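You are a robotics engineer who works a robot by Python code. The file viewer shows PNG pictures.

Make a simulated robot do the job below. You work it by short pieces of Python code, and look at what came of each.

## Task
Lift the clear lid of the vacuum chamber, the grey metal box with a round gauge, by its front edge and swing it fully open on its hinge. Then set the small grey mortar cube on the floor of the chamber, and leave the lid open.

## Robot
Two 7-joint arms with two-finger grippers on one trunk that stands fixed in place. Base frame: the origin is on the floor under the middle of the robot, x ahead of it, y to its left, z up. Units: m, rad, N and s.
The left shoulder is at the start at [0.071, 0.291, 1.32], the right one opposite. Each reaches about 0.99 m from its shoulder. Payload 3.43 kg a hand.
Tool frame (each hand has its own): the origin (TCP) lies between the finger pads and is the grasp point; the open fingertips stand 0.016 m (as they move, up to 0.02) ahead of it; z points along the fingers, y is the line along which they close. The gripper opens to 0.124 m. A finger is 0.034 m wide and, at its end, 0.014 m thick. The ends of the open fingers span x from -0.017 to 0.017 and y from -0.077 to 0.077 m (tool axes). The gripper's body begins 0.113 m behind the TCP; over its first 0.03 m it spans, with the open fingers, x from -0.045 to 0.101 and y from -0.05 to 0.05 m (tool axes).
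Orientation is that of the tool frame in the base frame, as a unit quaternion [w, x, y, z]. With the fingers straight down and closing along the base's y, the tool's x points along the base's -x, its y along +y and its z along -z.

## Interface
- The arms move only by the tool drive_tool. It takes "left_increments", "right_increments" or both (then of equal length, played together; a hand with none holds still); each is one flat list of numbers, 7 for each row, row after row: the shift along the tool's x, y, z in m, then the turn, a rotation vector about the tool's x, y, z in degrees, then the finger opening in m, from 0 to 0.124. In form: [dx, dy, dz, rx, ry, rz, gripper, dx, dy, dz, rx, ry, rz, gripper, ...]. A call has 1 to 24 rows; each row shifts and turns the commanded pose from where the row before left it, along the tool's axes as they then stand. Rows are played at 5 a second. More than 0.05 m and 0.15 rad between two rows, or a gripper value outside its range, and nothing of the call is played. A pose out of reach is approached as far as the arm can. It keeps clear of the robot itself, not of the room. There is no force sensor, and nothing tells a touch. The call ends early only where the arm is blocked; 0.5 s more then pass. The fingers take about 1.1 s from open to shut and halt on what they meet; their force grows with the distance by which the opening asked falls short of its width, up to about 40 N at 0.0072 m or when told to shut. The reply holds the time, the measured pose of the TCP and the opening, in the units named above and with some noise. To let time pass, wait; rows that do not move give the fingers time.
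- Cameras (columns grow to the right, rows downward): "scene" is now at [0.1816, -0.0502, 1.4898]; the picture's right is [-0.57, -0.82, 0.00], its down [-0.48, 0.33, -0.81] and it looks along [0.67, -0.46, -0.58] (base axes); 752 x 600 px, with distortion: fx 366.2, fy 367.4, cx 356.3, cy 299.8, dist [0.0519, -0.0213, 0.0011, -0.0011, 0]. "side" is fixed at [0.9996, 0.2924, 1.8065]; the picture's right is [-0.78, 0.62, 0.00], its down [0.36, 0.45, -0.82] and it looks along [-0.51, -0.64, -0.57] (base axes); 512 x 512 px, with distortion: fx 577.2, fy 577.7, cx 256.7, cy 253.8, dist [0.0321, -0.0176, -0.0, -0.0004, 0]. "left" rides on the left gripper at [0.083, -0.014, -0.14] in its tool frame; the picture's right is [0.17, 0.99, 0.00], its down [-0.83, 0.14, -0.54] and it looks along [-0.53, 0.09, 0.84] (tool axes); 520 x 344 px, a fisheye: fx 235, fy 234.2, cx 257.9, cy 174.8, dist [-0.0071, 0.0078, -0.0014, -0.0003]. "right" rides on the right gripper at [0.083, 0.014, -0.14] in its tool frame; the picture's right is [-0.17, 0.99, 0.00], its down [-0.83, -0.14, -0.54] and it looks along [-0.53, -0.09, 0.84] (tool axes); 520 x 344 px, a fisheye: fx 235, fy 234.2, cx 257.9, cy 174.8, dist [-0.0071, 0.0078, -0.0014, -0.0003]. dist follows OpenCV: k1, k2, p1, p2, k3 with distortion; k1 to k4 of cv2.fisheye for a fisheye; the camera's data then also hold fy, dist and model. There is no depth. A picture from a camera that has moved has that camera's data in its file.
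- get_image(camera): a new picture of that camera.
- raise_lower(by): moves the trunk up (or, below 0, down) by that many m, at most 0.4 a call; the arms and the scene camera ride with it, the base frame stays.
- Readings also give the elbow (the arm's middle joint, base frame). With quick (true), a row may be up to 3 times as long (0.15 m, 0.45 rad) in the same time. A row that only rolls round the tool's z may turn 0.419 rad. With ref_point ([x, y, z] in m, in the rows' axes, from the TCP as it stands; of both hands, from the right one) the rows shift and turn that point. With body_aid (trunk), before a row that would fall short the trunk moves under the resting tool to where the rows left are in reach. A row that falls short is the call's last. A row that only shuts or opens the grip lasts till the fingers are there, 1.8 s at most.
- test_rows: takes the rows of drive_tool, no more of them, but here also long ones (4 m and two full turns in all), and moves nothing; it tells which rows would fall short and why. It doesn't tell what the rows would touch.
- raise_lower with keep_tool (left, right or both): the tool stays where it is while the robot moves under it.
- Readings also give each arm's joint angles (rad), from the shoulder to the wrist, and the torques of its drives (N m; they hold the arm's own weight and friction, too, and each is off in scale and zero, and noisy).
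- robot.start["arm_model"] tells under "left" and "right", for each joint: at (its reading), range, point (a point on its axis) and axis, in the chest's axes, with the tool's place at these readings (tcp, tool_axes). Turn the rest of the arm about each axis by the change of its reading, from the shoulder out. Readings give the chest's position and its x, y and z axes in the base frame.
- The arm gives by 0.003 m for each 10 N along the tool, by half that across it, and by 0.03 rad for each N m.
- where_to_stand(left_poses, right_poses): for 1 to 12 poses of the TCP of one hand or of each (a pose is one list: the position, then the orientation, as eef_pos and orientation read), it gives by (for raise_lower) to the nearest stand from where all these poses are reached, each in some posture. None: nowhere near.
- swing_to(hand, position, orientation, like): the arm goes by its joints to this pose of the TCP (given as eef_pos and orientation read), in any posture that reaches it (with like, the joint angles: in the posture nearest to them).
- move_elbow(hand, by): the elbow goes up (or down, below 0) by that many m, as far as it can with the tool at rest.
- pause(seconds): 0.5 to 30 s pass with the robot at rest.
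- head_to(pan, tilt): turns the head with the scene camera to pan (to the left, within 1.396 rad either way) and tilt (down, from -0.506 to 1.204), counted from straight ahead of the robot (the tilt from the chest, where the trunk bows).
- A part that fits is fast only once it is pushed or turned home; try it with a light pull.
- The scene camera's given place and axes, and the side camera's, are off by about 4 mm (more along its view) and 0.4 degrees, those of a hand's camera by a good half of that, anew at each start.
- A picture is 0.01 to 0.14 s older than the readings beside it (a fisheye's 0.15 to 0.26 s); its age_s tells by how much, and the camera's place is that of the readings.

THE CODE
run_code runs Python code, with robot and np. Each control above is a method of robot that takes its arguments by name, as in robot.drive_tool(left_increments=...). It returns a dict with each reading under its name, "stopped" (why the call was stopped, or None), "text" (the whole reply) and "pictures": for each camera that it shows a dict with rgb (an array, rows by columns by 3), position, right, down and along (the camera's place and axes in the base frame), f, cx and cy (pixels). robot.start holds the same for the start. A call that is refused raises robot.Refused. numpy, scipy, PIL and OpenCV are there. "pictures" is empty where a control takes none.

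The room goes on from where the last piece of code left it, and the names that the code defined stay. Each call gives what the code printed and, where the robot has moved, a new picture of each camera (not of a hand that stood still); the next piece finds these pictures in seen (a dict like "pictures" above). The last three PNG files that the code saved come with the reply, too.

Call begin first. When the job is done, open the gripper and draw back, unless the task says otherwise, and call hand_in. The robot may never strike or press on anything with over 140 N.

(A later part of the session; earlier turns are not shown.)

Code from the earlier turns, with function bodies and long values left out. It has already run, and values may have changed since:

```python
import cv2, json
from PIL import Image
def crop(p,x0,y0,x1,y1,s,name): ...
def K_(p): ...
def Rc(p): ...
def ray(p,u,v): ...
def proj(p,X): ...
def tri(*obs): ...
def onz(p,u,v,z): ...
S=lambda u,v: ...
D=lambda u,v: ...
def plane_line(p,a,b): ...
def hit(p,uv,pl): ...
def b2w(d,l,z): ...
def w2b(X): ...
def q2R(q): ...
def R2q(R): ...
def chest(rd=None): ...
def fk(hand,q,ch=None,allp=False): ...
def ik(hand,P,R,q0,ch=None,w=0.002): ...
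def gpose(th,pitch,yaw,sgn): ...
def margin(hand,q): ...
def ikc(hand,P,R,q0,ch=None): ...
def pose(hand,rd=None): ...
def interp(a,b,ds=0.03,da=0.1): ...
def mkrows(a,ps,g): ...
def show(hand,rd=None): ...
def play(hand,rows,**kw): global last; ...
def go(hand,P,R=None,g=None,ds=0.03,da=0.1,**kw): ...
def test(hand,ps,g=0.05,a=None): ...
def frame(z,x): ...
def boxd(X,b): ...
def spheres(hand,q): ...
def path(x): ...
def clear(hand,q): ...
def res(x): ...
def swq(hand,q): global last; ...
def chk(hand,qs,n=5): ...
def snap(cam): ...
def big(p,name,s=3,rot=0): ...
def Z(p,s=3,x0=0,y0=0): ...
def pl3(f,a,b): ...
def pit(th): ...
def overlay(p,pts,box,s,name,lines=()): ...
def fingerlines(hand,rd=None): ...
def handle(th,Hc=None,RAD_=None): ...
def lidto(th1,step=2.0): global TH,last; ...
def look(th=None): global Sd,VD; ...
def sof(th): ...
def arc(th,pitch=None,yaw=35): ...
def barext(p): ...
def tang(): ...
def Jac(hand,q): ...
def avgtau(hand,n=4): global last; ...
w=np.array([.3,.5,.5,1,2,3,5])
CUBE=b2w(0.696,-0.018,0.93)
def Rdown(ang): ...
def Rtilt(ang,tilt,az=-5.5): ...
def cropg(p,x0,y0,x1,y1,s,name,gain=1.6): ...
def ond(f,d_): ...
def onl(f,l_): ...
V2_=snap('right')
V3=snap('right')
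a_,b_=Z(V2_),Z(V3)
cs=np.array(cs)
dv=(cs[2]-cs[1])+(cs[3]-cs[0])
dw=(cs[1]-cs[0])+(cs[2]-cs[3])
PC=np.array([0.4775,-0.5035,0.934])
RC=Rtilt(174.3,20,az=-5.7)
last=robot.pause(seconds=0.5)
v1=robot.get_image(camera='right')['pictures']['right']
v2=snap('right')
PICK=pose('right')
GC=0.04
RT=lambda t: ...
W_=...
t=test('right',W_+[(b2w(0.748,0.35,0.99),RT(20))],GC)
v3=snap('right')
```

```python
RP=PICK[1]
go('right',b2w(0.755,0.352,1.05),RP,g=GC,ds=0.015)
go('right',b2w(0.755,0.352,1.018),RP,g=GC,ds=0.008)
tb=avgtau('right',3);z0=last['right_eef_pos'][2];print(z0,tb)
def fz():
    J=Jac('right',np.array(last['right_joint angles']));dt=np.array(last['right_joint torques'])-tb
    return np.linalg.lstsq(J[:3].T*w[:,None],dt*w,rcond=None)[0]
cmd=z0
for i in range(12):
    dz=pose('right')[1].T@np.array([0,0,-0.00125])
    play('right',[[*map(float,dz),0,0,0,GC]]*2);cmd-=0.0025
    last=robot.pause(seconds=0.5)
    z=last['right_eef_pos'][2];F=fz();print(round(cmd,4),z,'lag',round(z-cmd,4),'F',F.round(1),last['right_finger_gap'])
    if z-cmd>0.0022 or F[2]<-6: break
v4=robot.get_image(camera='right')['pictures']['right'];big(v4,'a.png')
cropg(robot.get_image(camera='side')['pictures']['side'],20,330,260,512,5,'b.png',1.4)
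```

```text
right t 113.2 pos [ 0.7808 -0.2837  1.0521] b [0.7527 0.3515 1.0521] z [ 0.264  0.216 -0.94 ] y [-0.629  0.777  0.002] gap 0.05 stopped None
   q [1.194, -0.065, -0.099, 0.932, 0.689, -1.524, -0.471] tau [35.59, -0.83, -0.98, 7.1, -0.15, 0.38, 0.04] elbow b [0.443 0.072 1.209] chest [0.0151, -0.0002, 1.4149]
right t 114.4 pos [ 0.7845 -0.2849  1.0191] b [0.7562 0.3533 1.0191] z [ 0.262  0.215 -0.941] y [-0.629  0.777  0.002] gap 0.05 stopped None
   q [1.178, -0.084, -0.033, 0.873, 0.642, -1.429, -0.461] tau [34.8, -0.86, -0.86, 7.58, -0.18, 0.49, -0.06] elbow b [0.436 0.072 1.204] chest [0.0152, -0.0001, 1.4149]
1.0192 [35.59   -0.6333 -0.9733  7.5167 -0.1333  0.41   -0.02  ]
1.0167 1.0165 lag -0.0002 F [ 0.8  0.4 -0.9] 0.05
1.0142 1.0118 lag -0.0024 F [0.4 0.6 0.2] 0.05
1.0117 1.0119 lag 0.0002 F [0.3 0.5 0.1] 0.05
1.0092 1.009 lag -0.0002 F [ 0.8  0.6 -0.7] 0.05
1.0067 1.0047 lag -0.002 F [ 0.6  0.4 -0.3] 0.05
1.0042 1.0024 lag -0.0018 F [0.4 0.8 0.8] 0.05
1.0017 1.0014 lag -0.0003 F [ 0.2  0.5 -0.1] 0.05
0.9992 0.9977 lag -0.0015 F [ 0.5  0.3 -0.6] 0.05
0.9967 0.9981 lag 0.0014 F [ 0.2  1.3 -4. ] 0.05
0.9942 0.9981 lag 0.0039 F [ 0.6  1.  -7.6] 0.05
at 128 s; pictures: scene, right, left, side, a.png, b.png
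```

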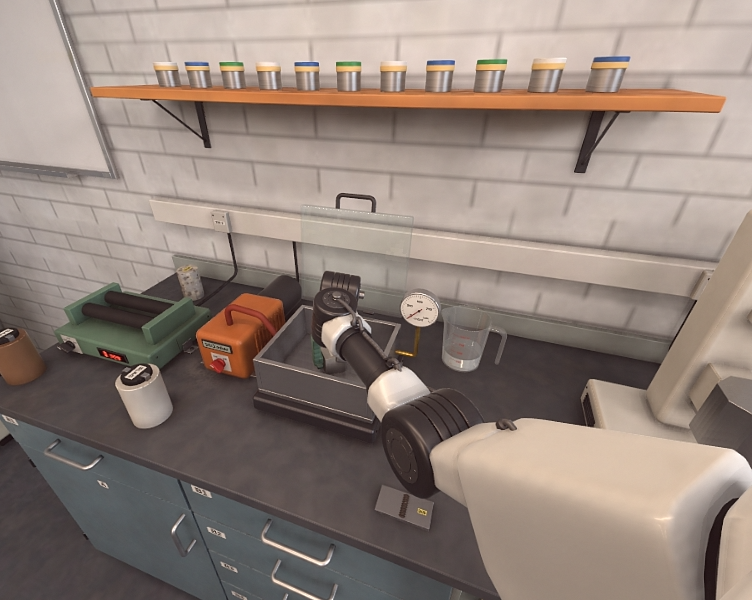

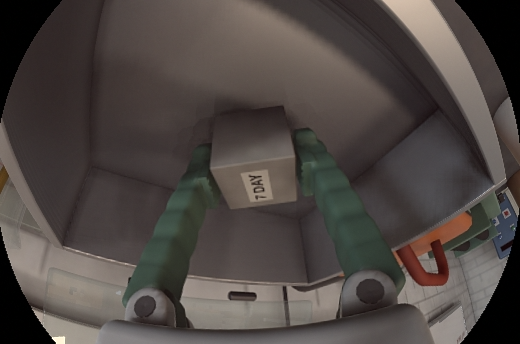

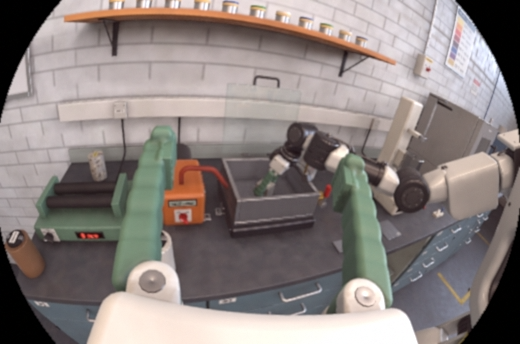

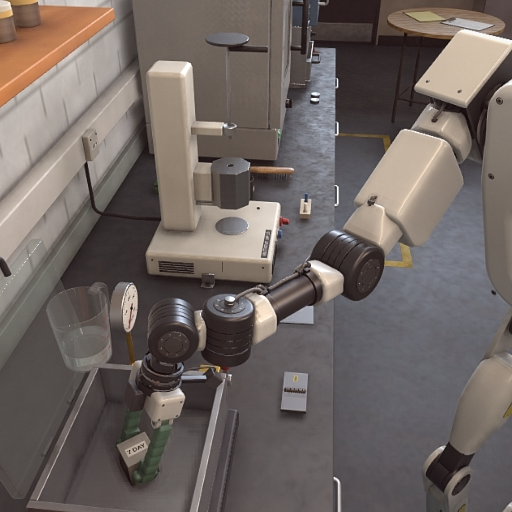

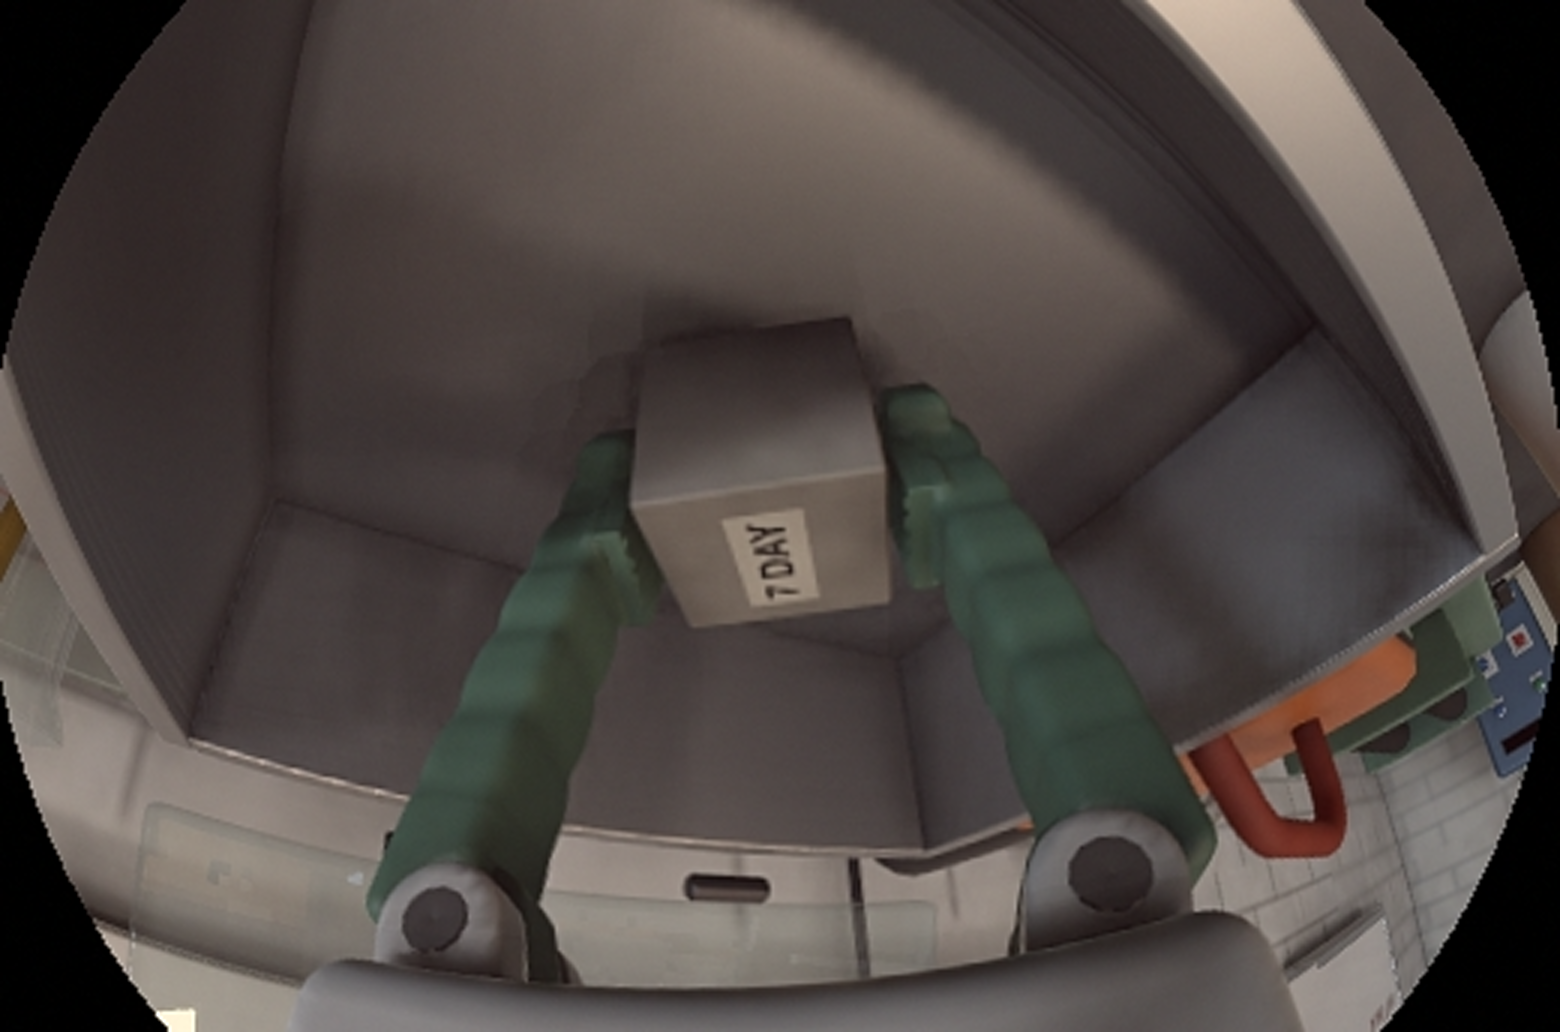

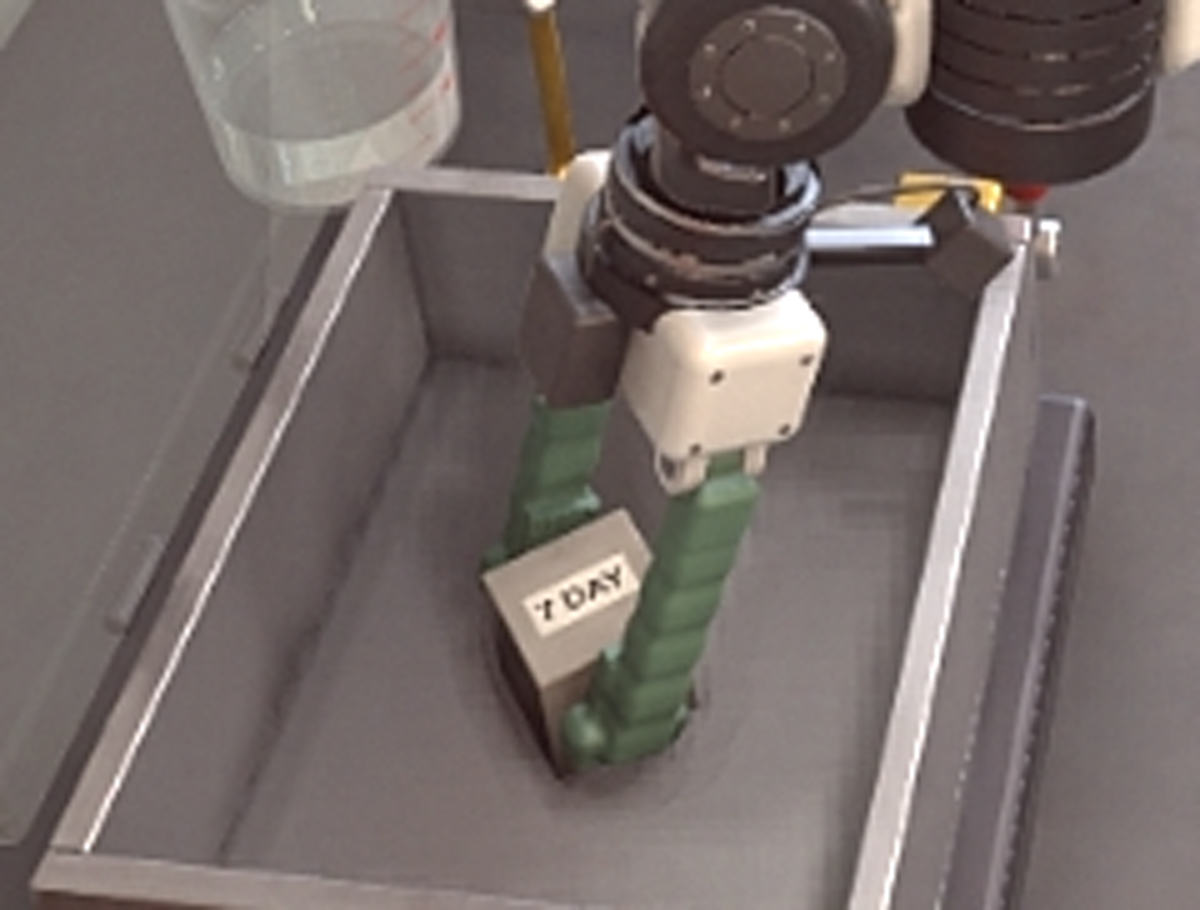

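```python
dz=pose('right')[1].T@np.array([0,0,0.003])
play('right',[[*map(float,dz),0,0,0,GC]])
play('right',[[0,0,0,0,0,0,g] for g in (0.054,0.062,0.078)]);show('right')
v5=snap('right')
go('right',b2w(0.755,0.353,1.06),RP,g=0.078,ds=0.01)
go('right',b2w(0.735,0.34,1.16),RT(24),g=0.078,ds=0.02)
v6=snap('right')
Image.fromarray(cv2.resize(np.hstack([v['rgb'][0:270,130:390] for v in (v5,v6)]),None,fx=3,fy=3,interpolation=cv2.INTER_CUBIC)).save('a.png')
W_=[(b2w(0.62,0.25,1.22),RT(50)),(b2w(0.52,0.20,1.25),RT(70))]
test('right',W_,0.078)
```

```text
right t 129.6 pos [ 0.7843 -0.2862  0.9974] b [0.757  0.3522 0.9974] z [ 0.262  0.212 -0.941] y [-0.629  0.778  0.   ] gap 0.0776 stopped None
   q [1.171, -0.096, 0.003, 0.822, 0.604, -1.365, -0.447] tau [32.66, -1.05, -1.07, 6.64, -0.16, 0.3, 0.02] elbow b [0.43  0.073 1.202] chest [0.0147, 0.0004, 1.4156]
right t 132.0 pos [ 0.7818 -0.2817  1.0598] b [0.752  0.3536 1.0598] z [ 0.263  0.214 -0.941] y [-0.635  0.773 -0.001] gap 0.0776 stopped None
   q [1.203, -0.058, -0.108, 0.937, 0.672, -1.541, -0.461] tau [33.52, -0.66, -0.18, 6.85, -0.18, 0.31, -0.04] elbow b [0.445 0.07  1.214] chest [0.0146, 0.0004, 1.4156]
right t 133.6 pos [ 0.761  -0.2826  1.1581] b [0.7379 0.3383 1.1581] z [ 0.313  0.255 -0.915] y [-0.636  0.772 -0.002] gap 0.0776 stopped None
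   q [1.22, 0.052, -0.3, 1.213, 0.747, -1.806, -0.414] tau [32.66, -0.63, 1.83, 5.76, -0.12, 0.36, -0.09] elbow b [0.471 0.048 1.219] chest [0.0146, 0.0004, 1.4156]
right hand would fall short: row 2 (row 2: joint 4 at its end (1 is at the shoulder); short by 0.021 m and 0.052 rad; no clear posture reaches the last pose from here; it does with the tool turned by [0.157, 0.349, 0.349] rad about the base axes; with body_aid the robot looks for a place from which the rows are in reach)
at 134 s; pictures: scene, right, side, a.png
```

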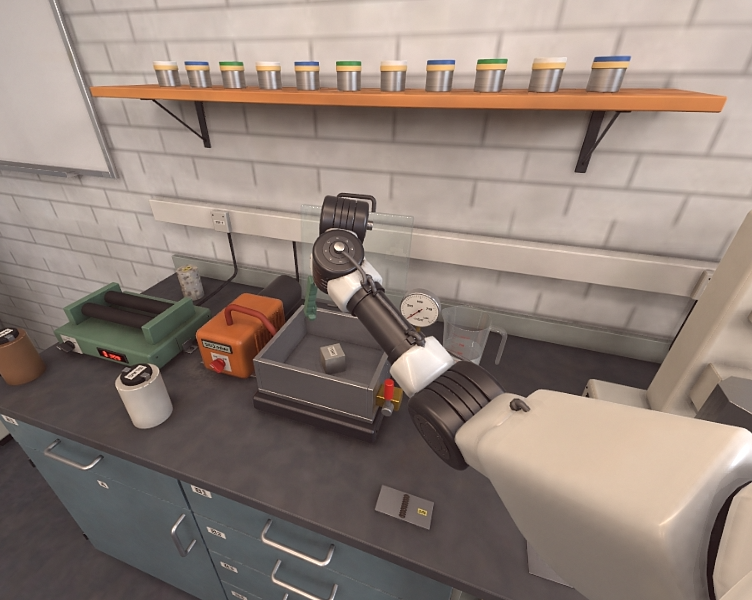

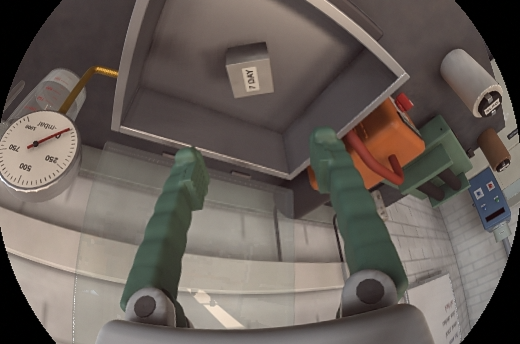

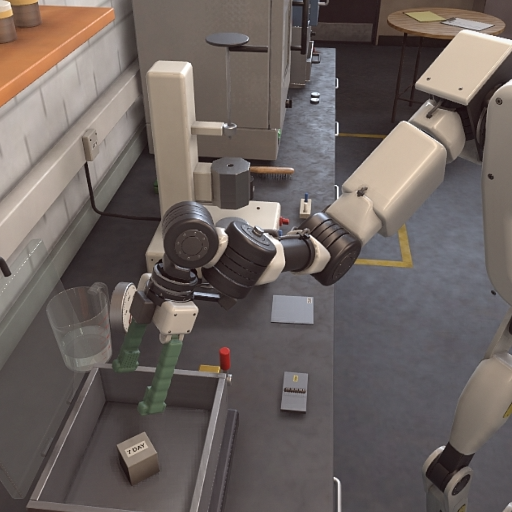

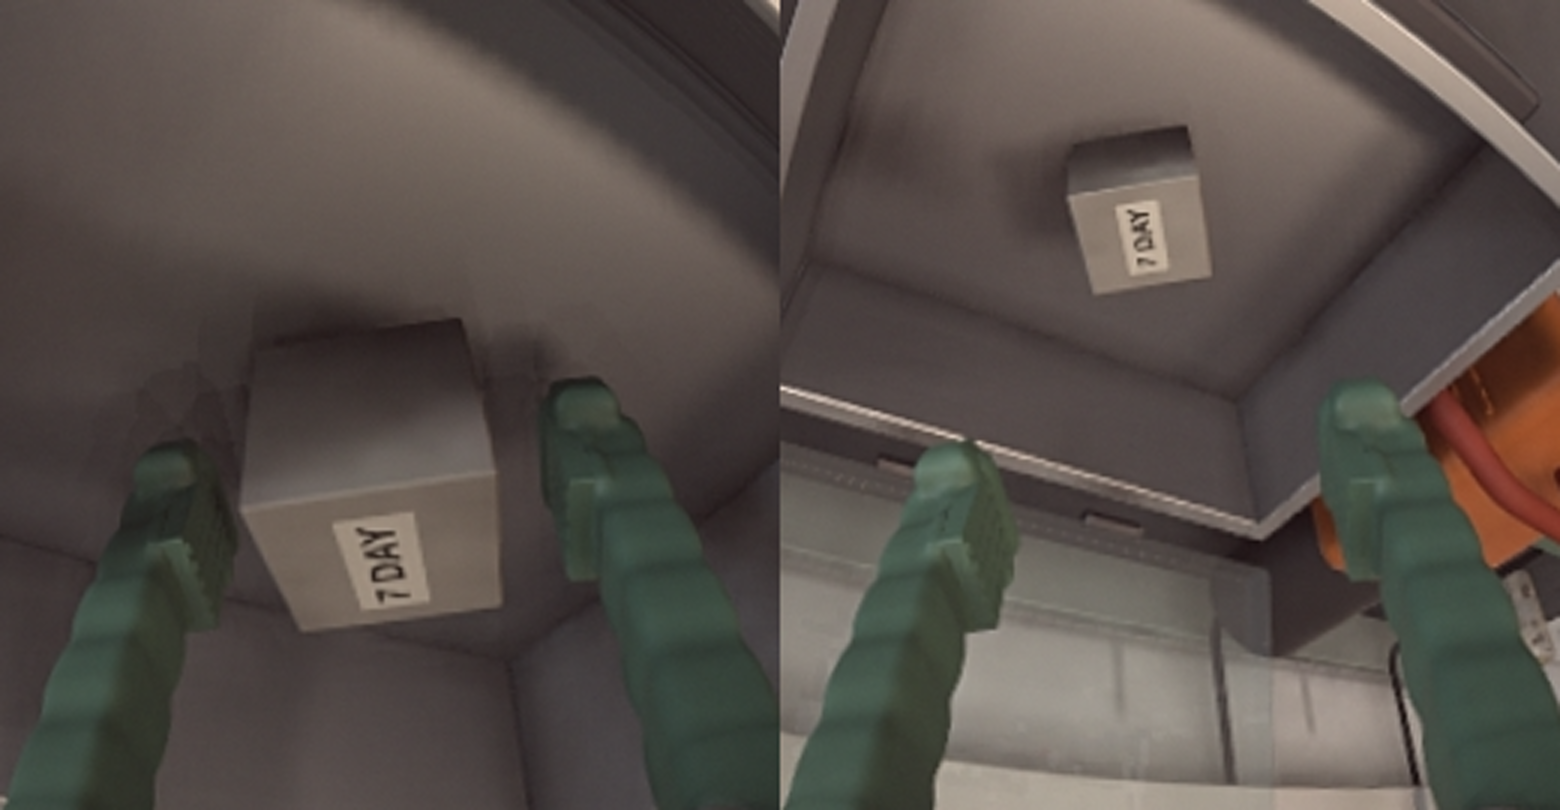

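```python
W_=[(b2w(0.64,0.27,1.22),RT(45)),(b2w(0.56,0.22,1.27),Rtilt(174.3+20,75,az=14.3))]
t=test('right',W_,0.078)
for w_ in (W_ if 'every row' in t['text'] else W_[:1]):
    if not go('right',*w_,g=0.078,ds=0.02,da=0.08): break
play('right',[[0,0,0,0,0,0,0.124]]*2)
last=robot.pause(seconds=3);show('right')
C2=robot.get_image(camera='scene')['pictures']['scene'];S2=robot.get_image(camera='side')['pictures']['side'];L2=robot.get_image(camera='left')['pictures']['left']
overlay(C2,[],(200,170,520,460),4,'a.png',[(handle(99),(255,0,0))])
overlay(S2,[],(0,220,330,512),3,'b.png',[(handle(99),(255,0,0))])
```

```text
every row is in reach
right t 136.0 pos [ 0.6428 -0.2612  1.2185] b [0.6392 0.2698 1.2185] z [ 0.551  0.455 -0.7  ] y [-0.635  0.772  0.002] gap 0.0776 stopped None
   q [1.023, 0.421, -0.703, 2.032, 0.883, -1.897, -0.045] tau [24.83, 1.66, 6.13, 3.68, 0.05, 0.56, -0.11] elbow b [ 0.519 -0.09   1.166] chest [0.0153, 0.0006, 1.4154]
right t 138.8 pos [ 0.5528 -0.2377  1.2727] b [0.559  0.2228 1.2727] z [ 0.501  0.824 -0.265] y [-0.854  0.52   0.005] gap 0.0776 stopped None
   q [0.618, -0.054, -0.279, 2.501, 1.388, -1.545, -1.325] tau [16.62, -2.03, -0.23, 2.95, -0.8, 0.2, -0.14] elbow b [ 0.323 -0.043  1.064] chest [0.0148, 0.0, 1.4157]
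right t 143.6 pos [ 0.5512 -0.2394  1.2724] b [0.559  0.2205 1.2724] z [ 0.496  0.827 -0.263] y [-0.857  0.515  0.006] gap 0.1233 stopped None
   q [0.623, -0.054, -0.269, 2.501, 1.393, -1.562, -1.337] tau [16.2, -1.44, -0.39, 3.19, -0.84, 0.23, -0.06] elbow b [ 0.327 -0.04   1.064] chest [0.0147, 0.0004, 1.4157]
at 144 s; pictures: scene, right, side, a.png, b.png
```

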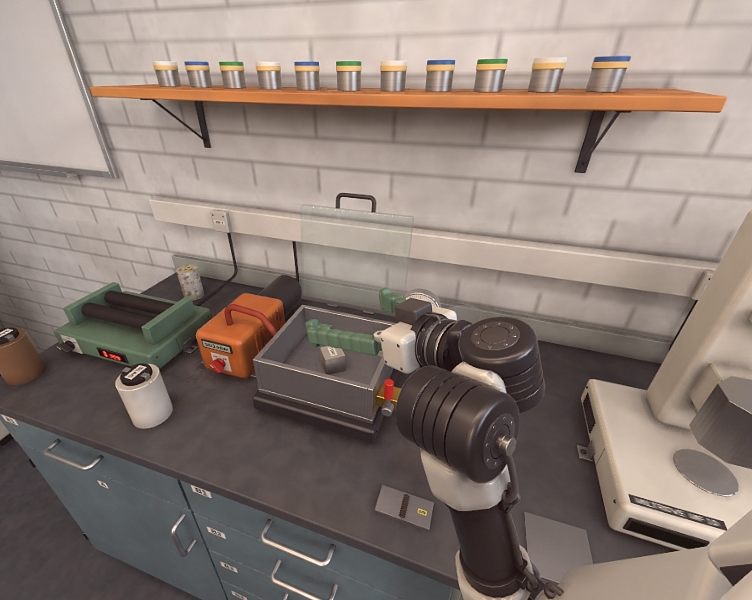

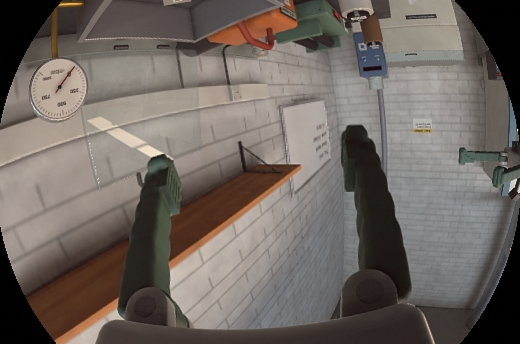

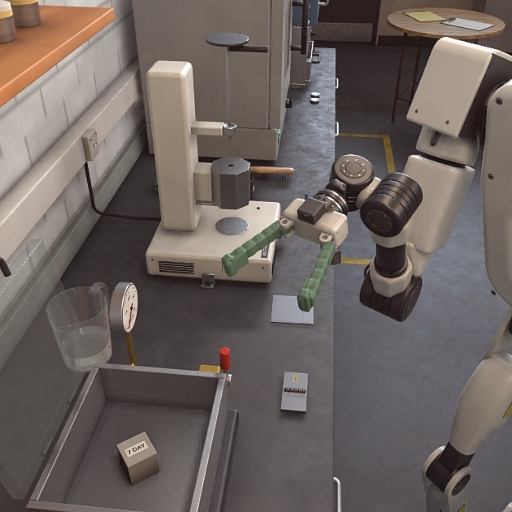

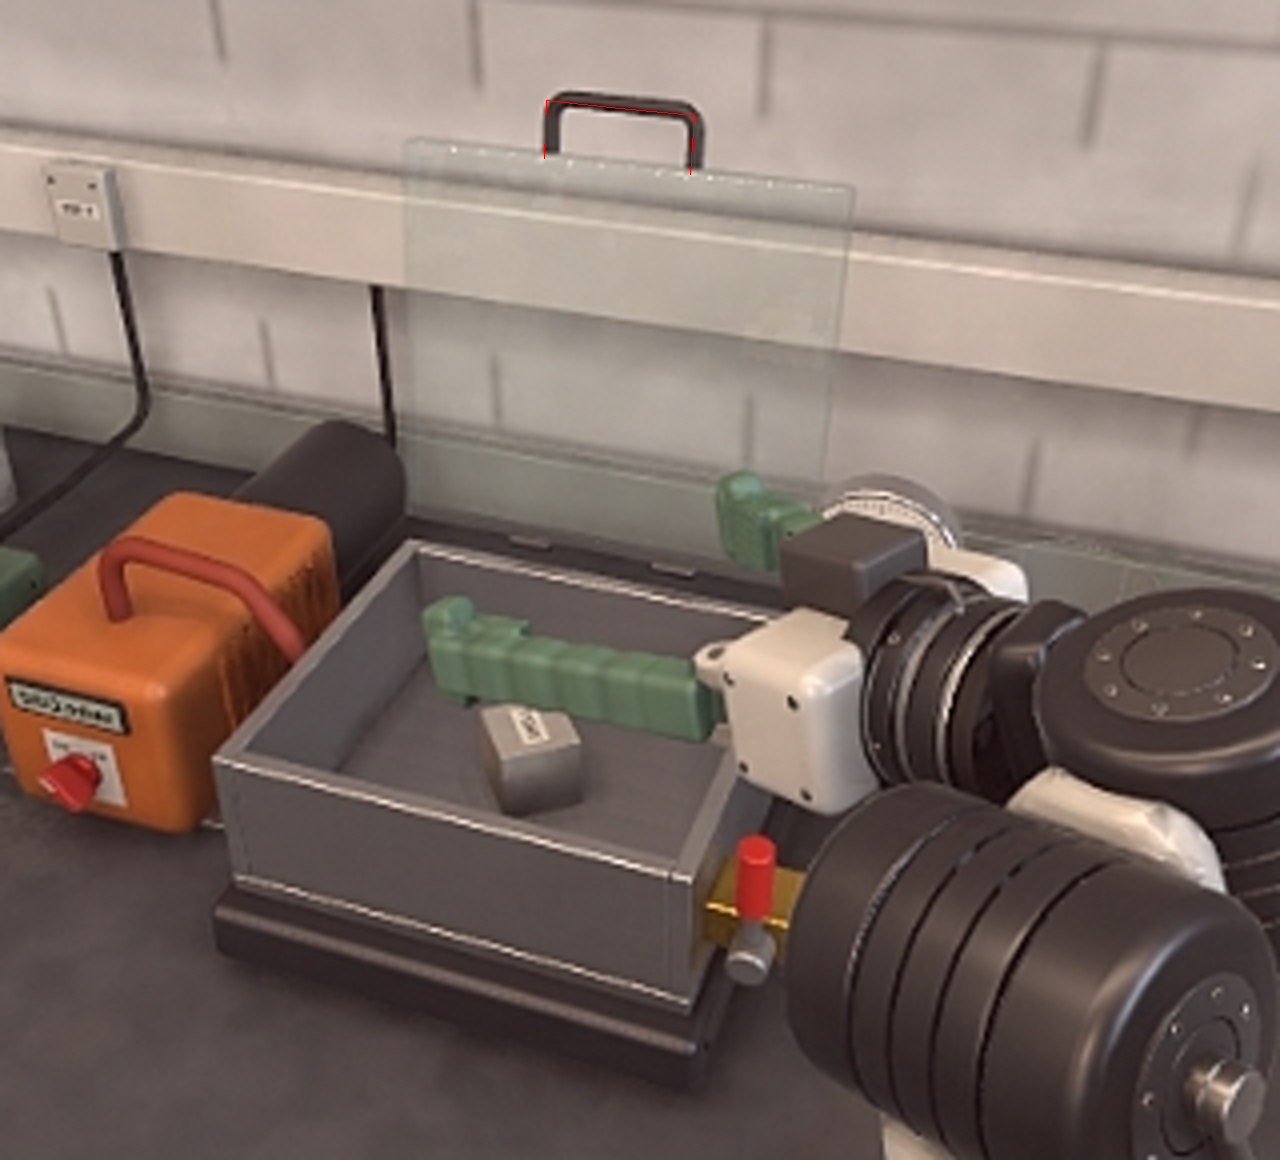

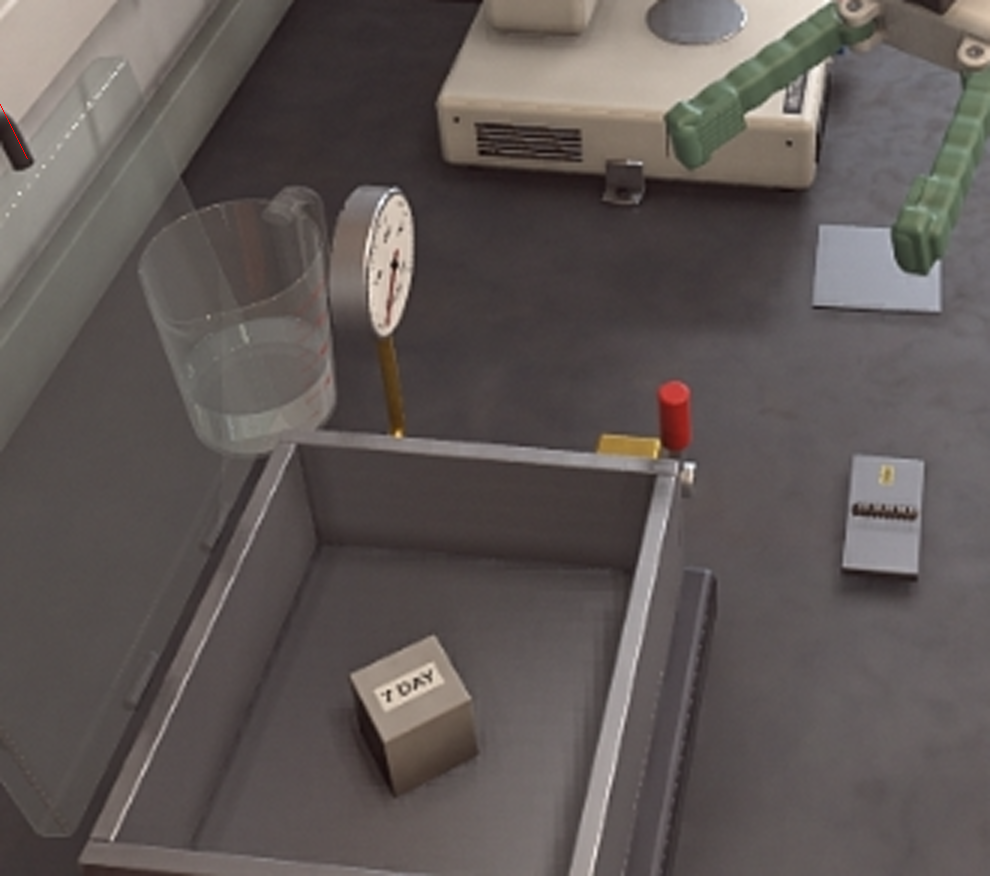

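Request:
hand_in()

```text
Handed in.
```

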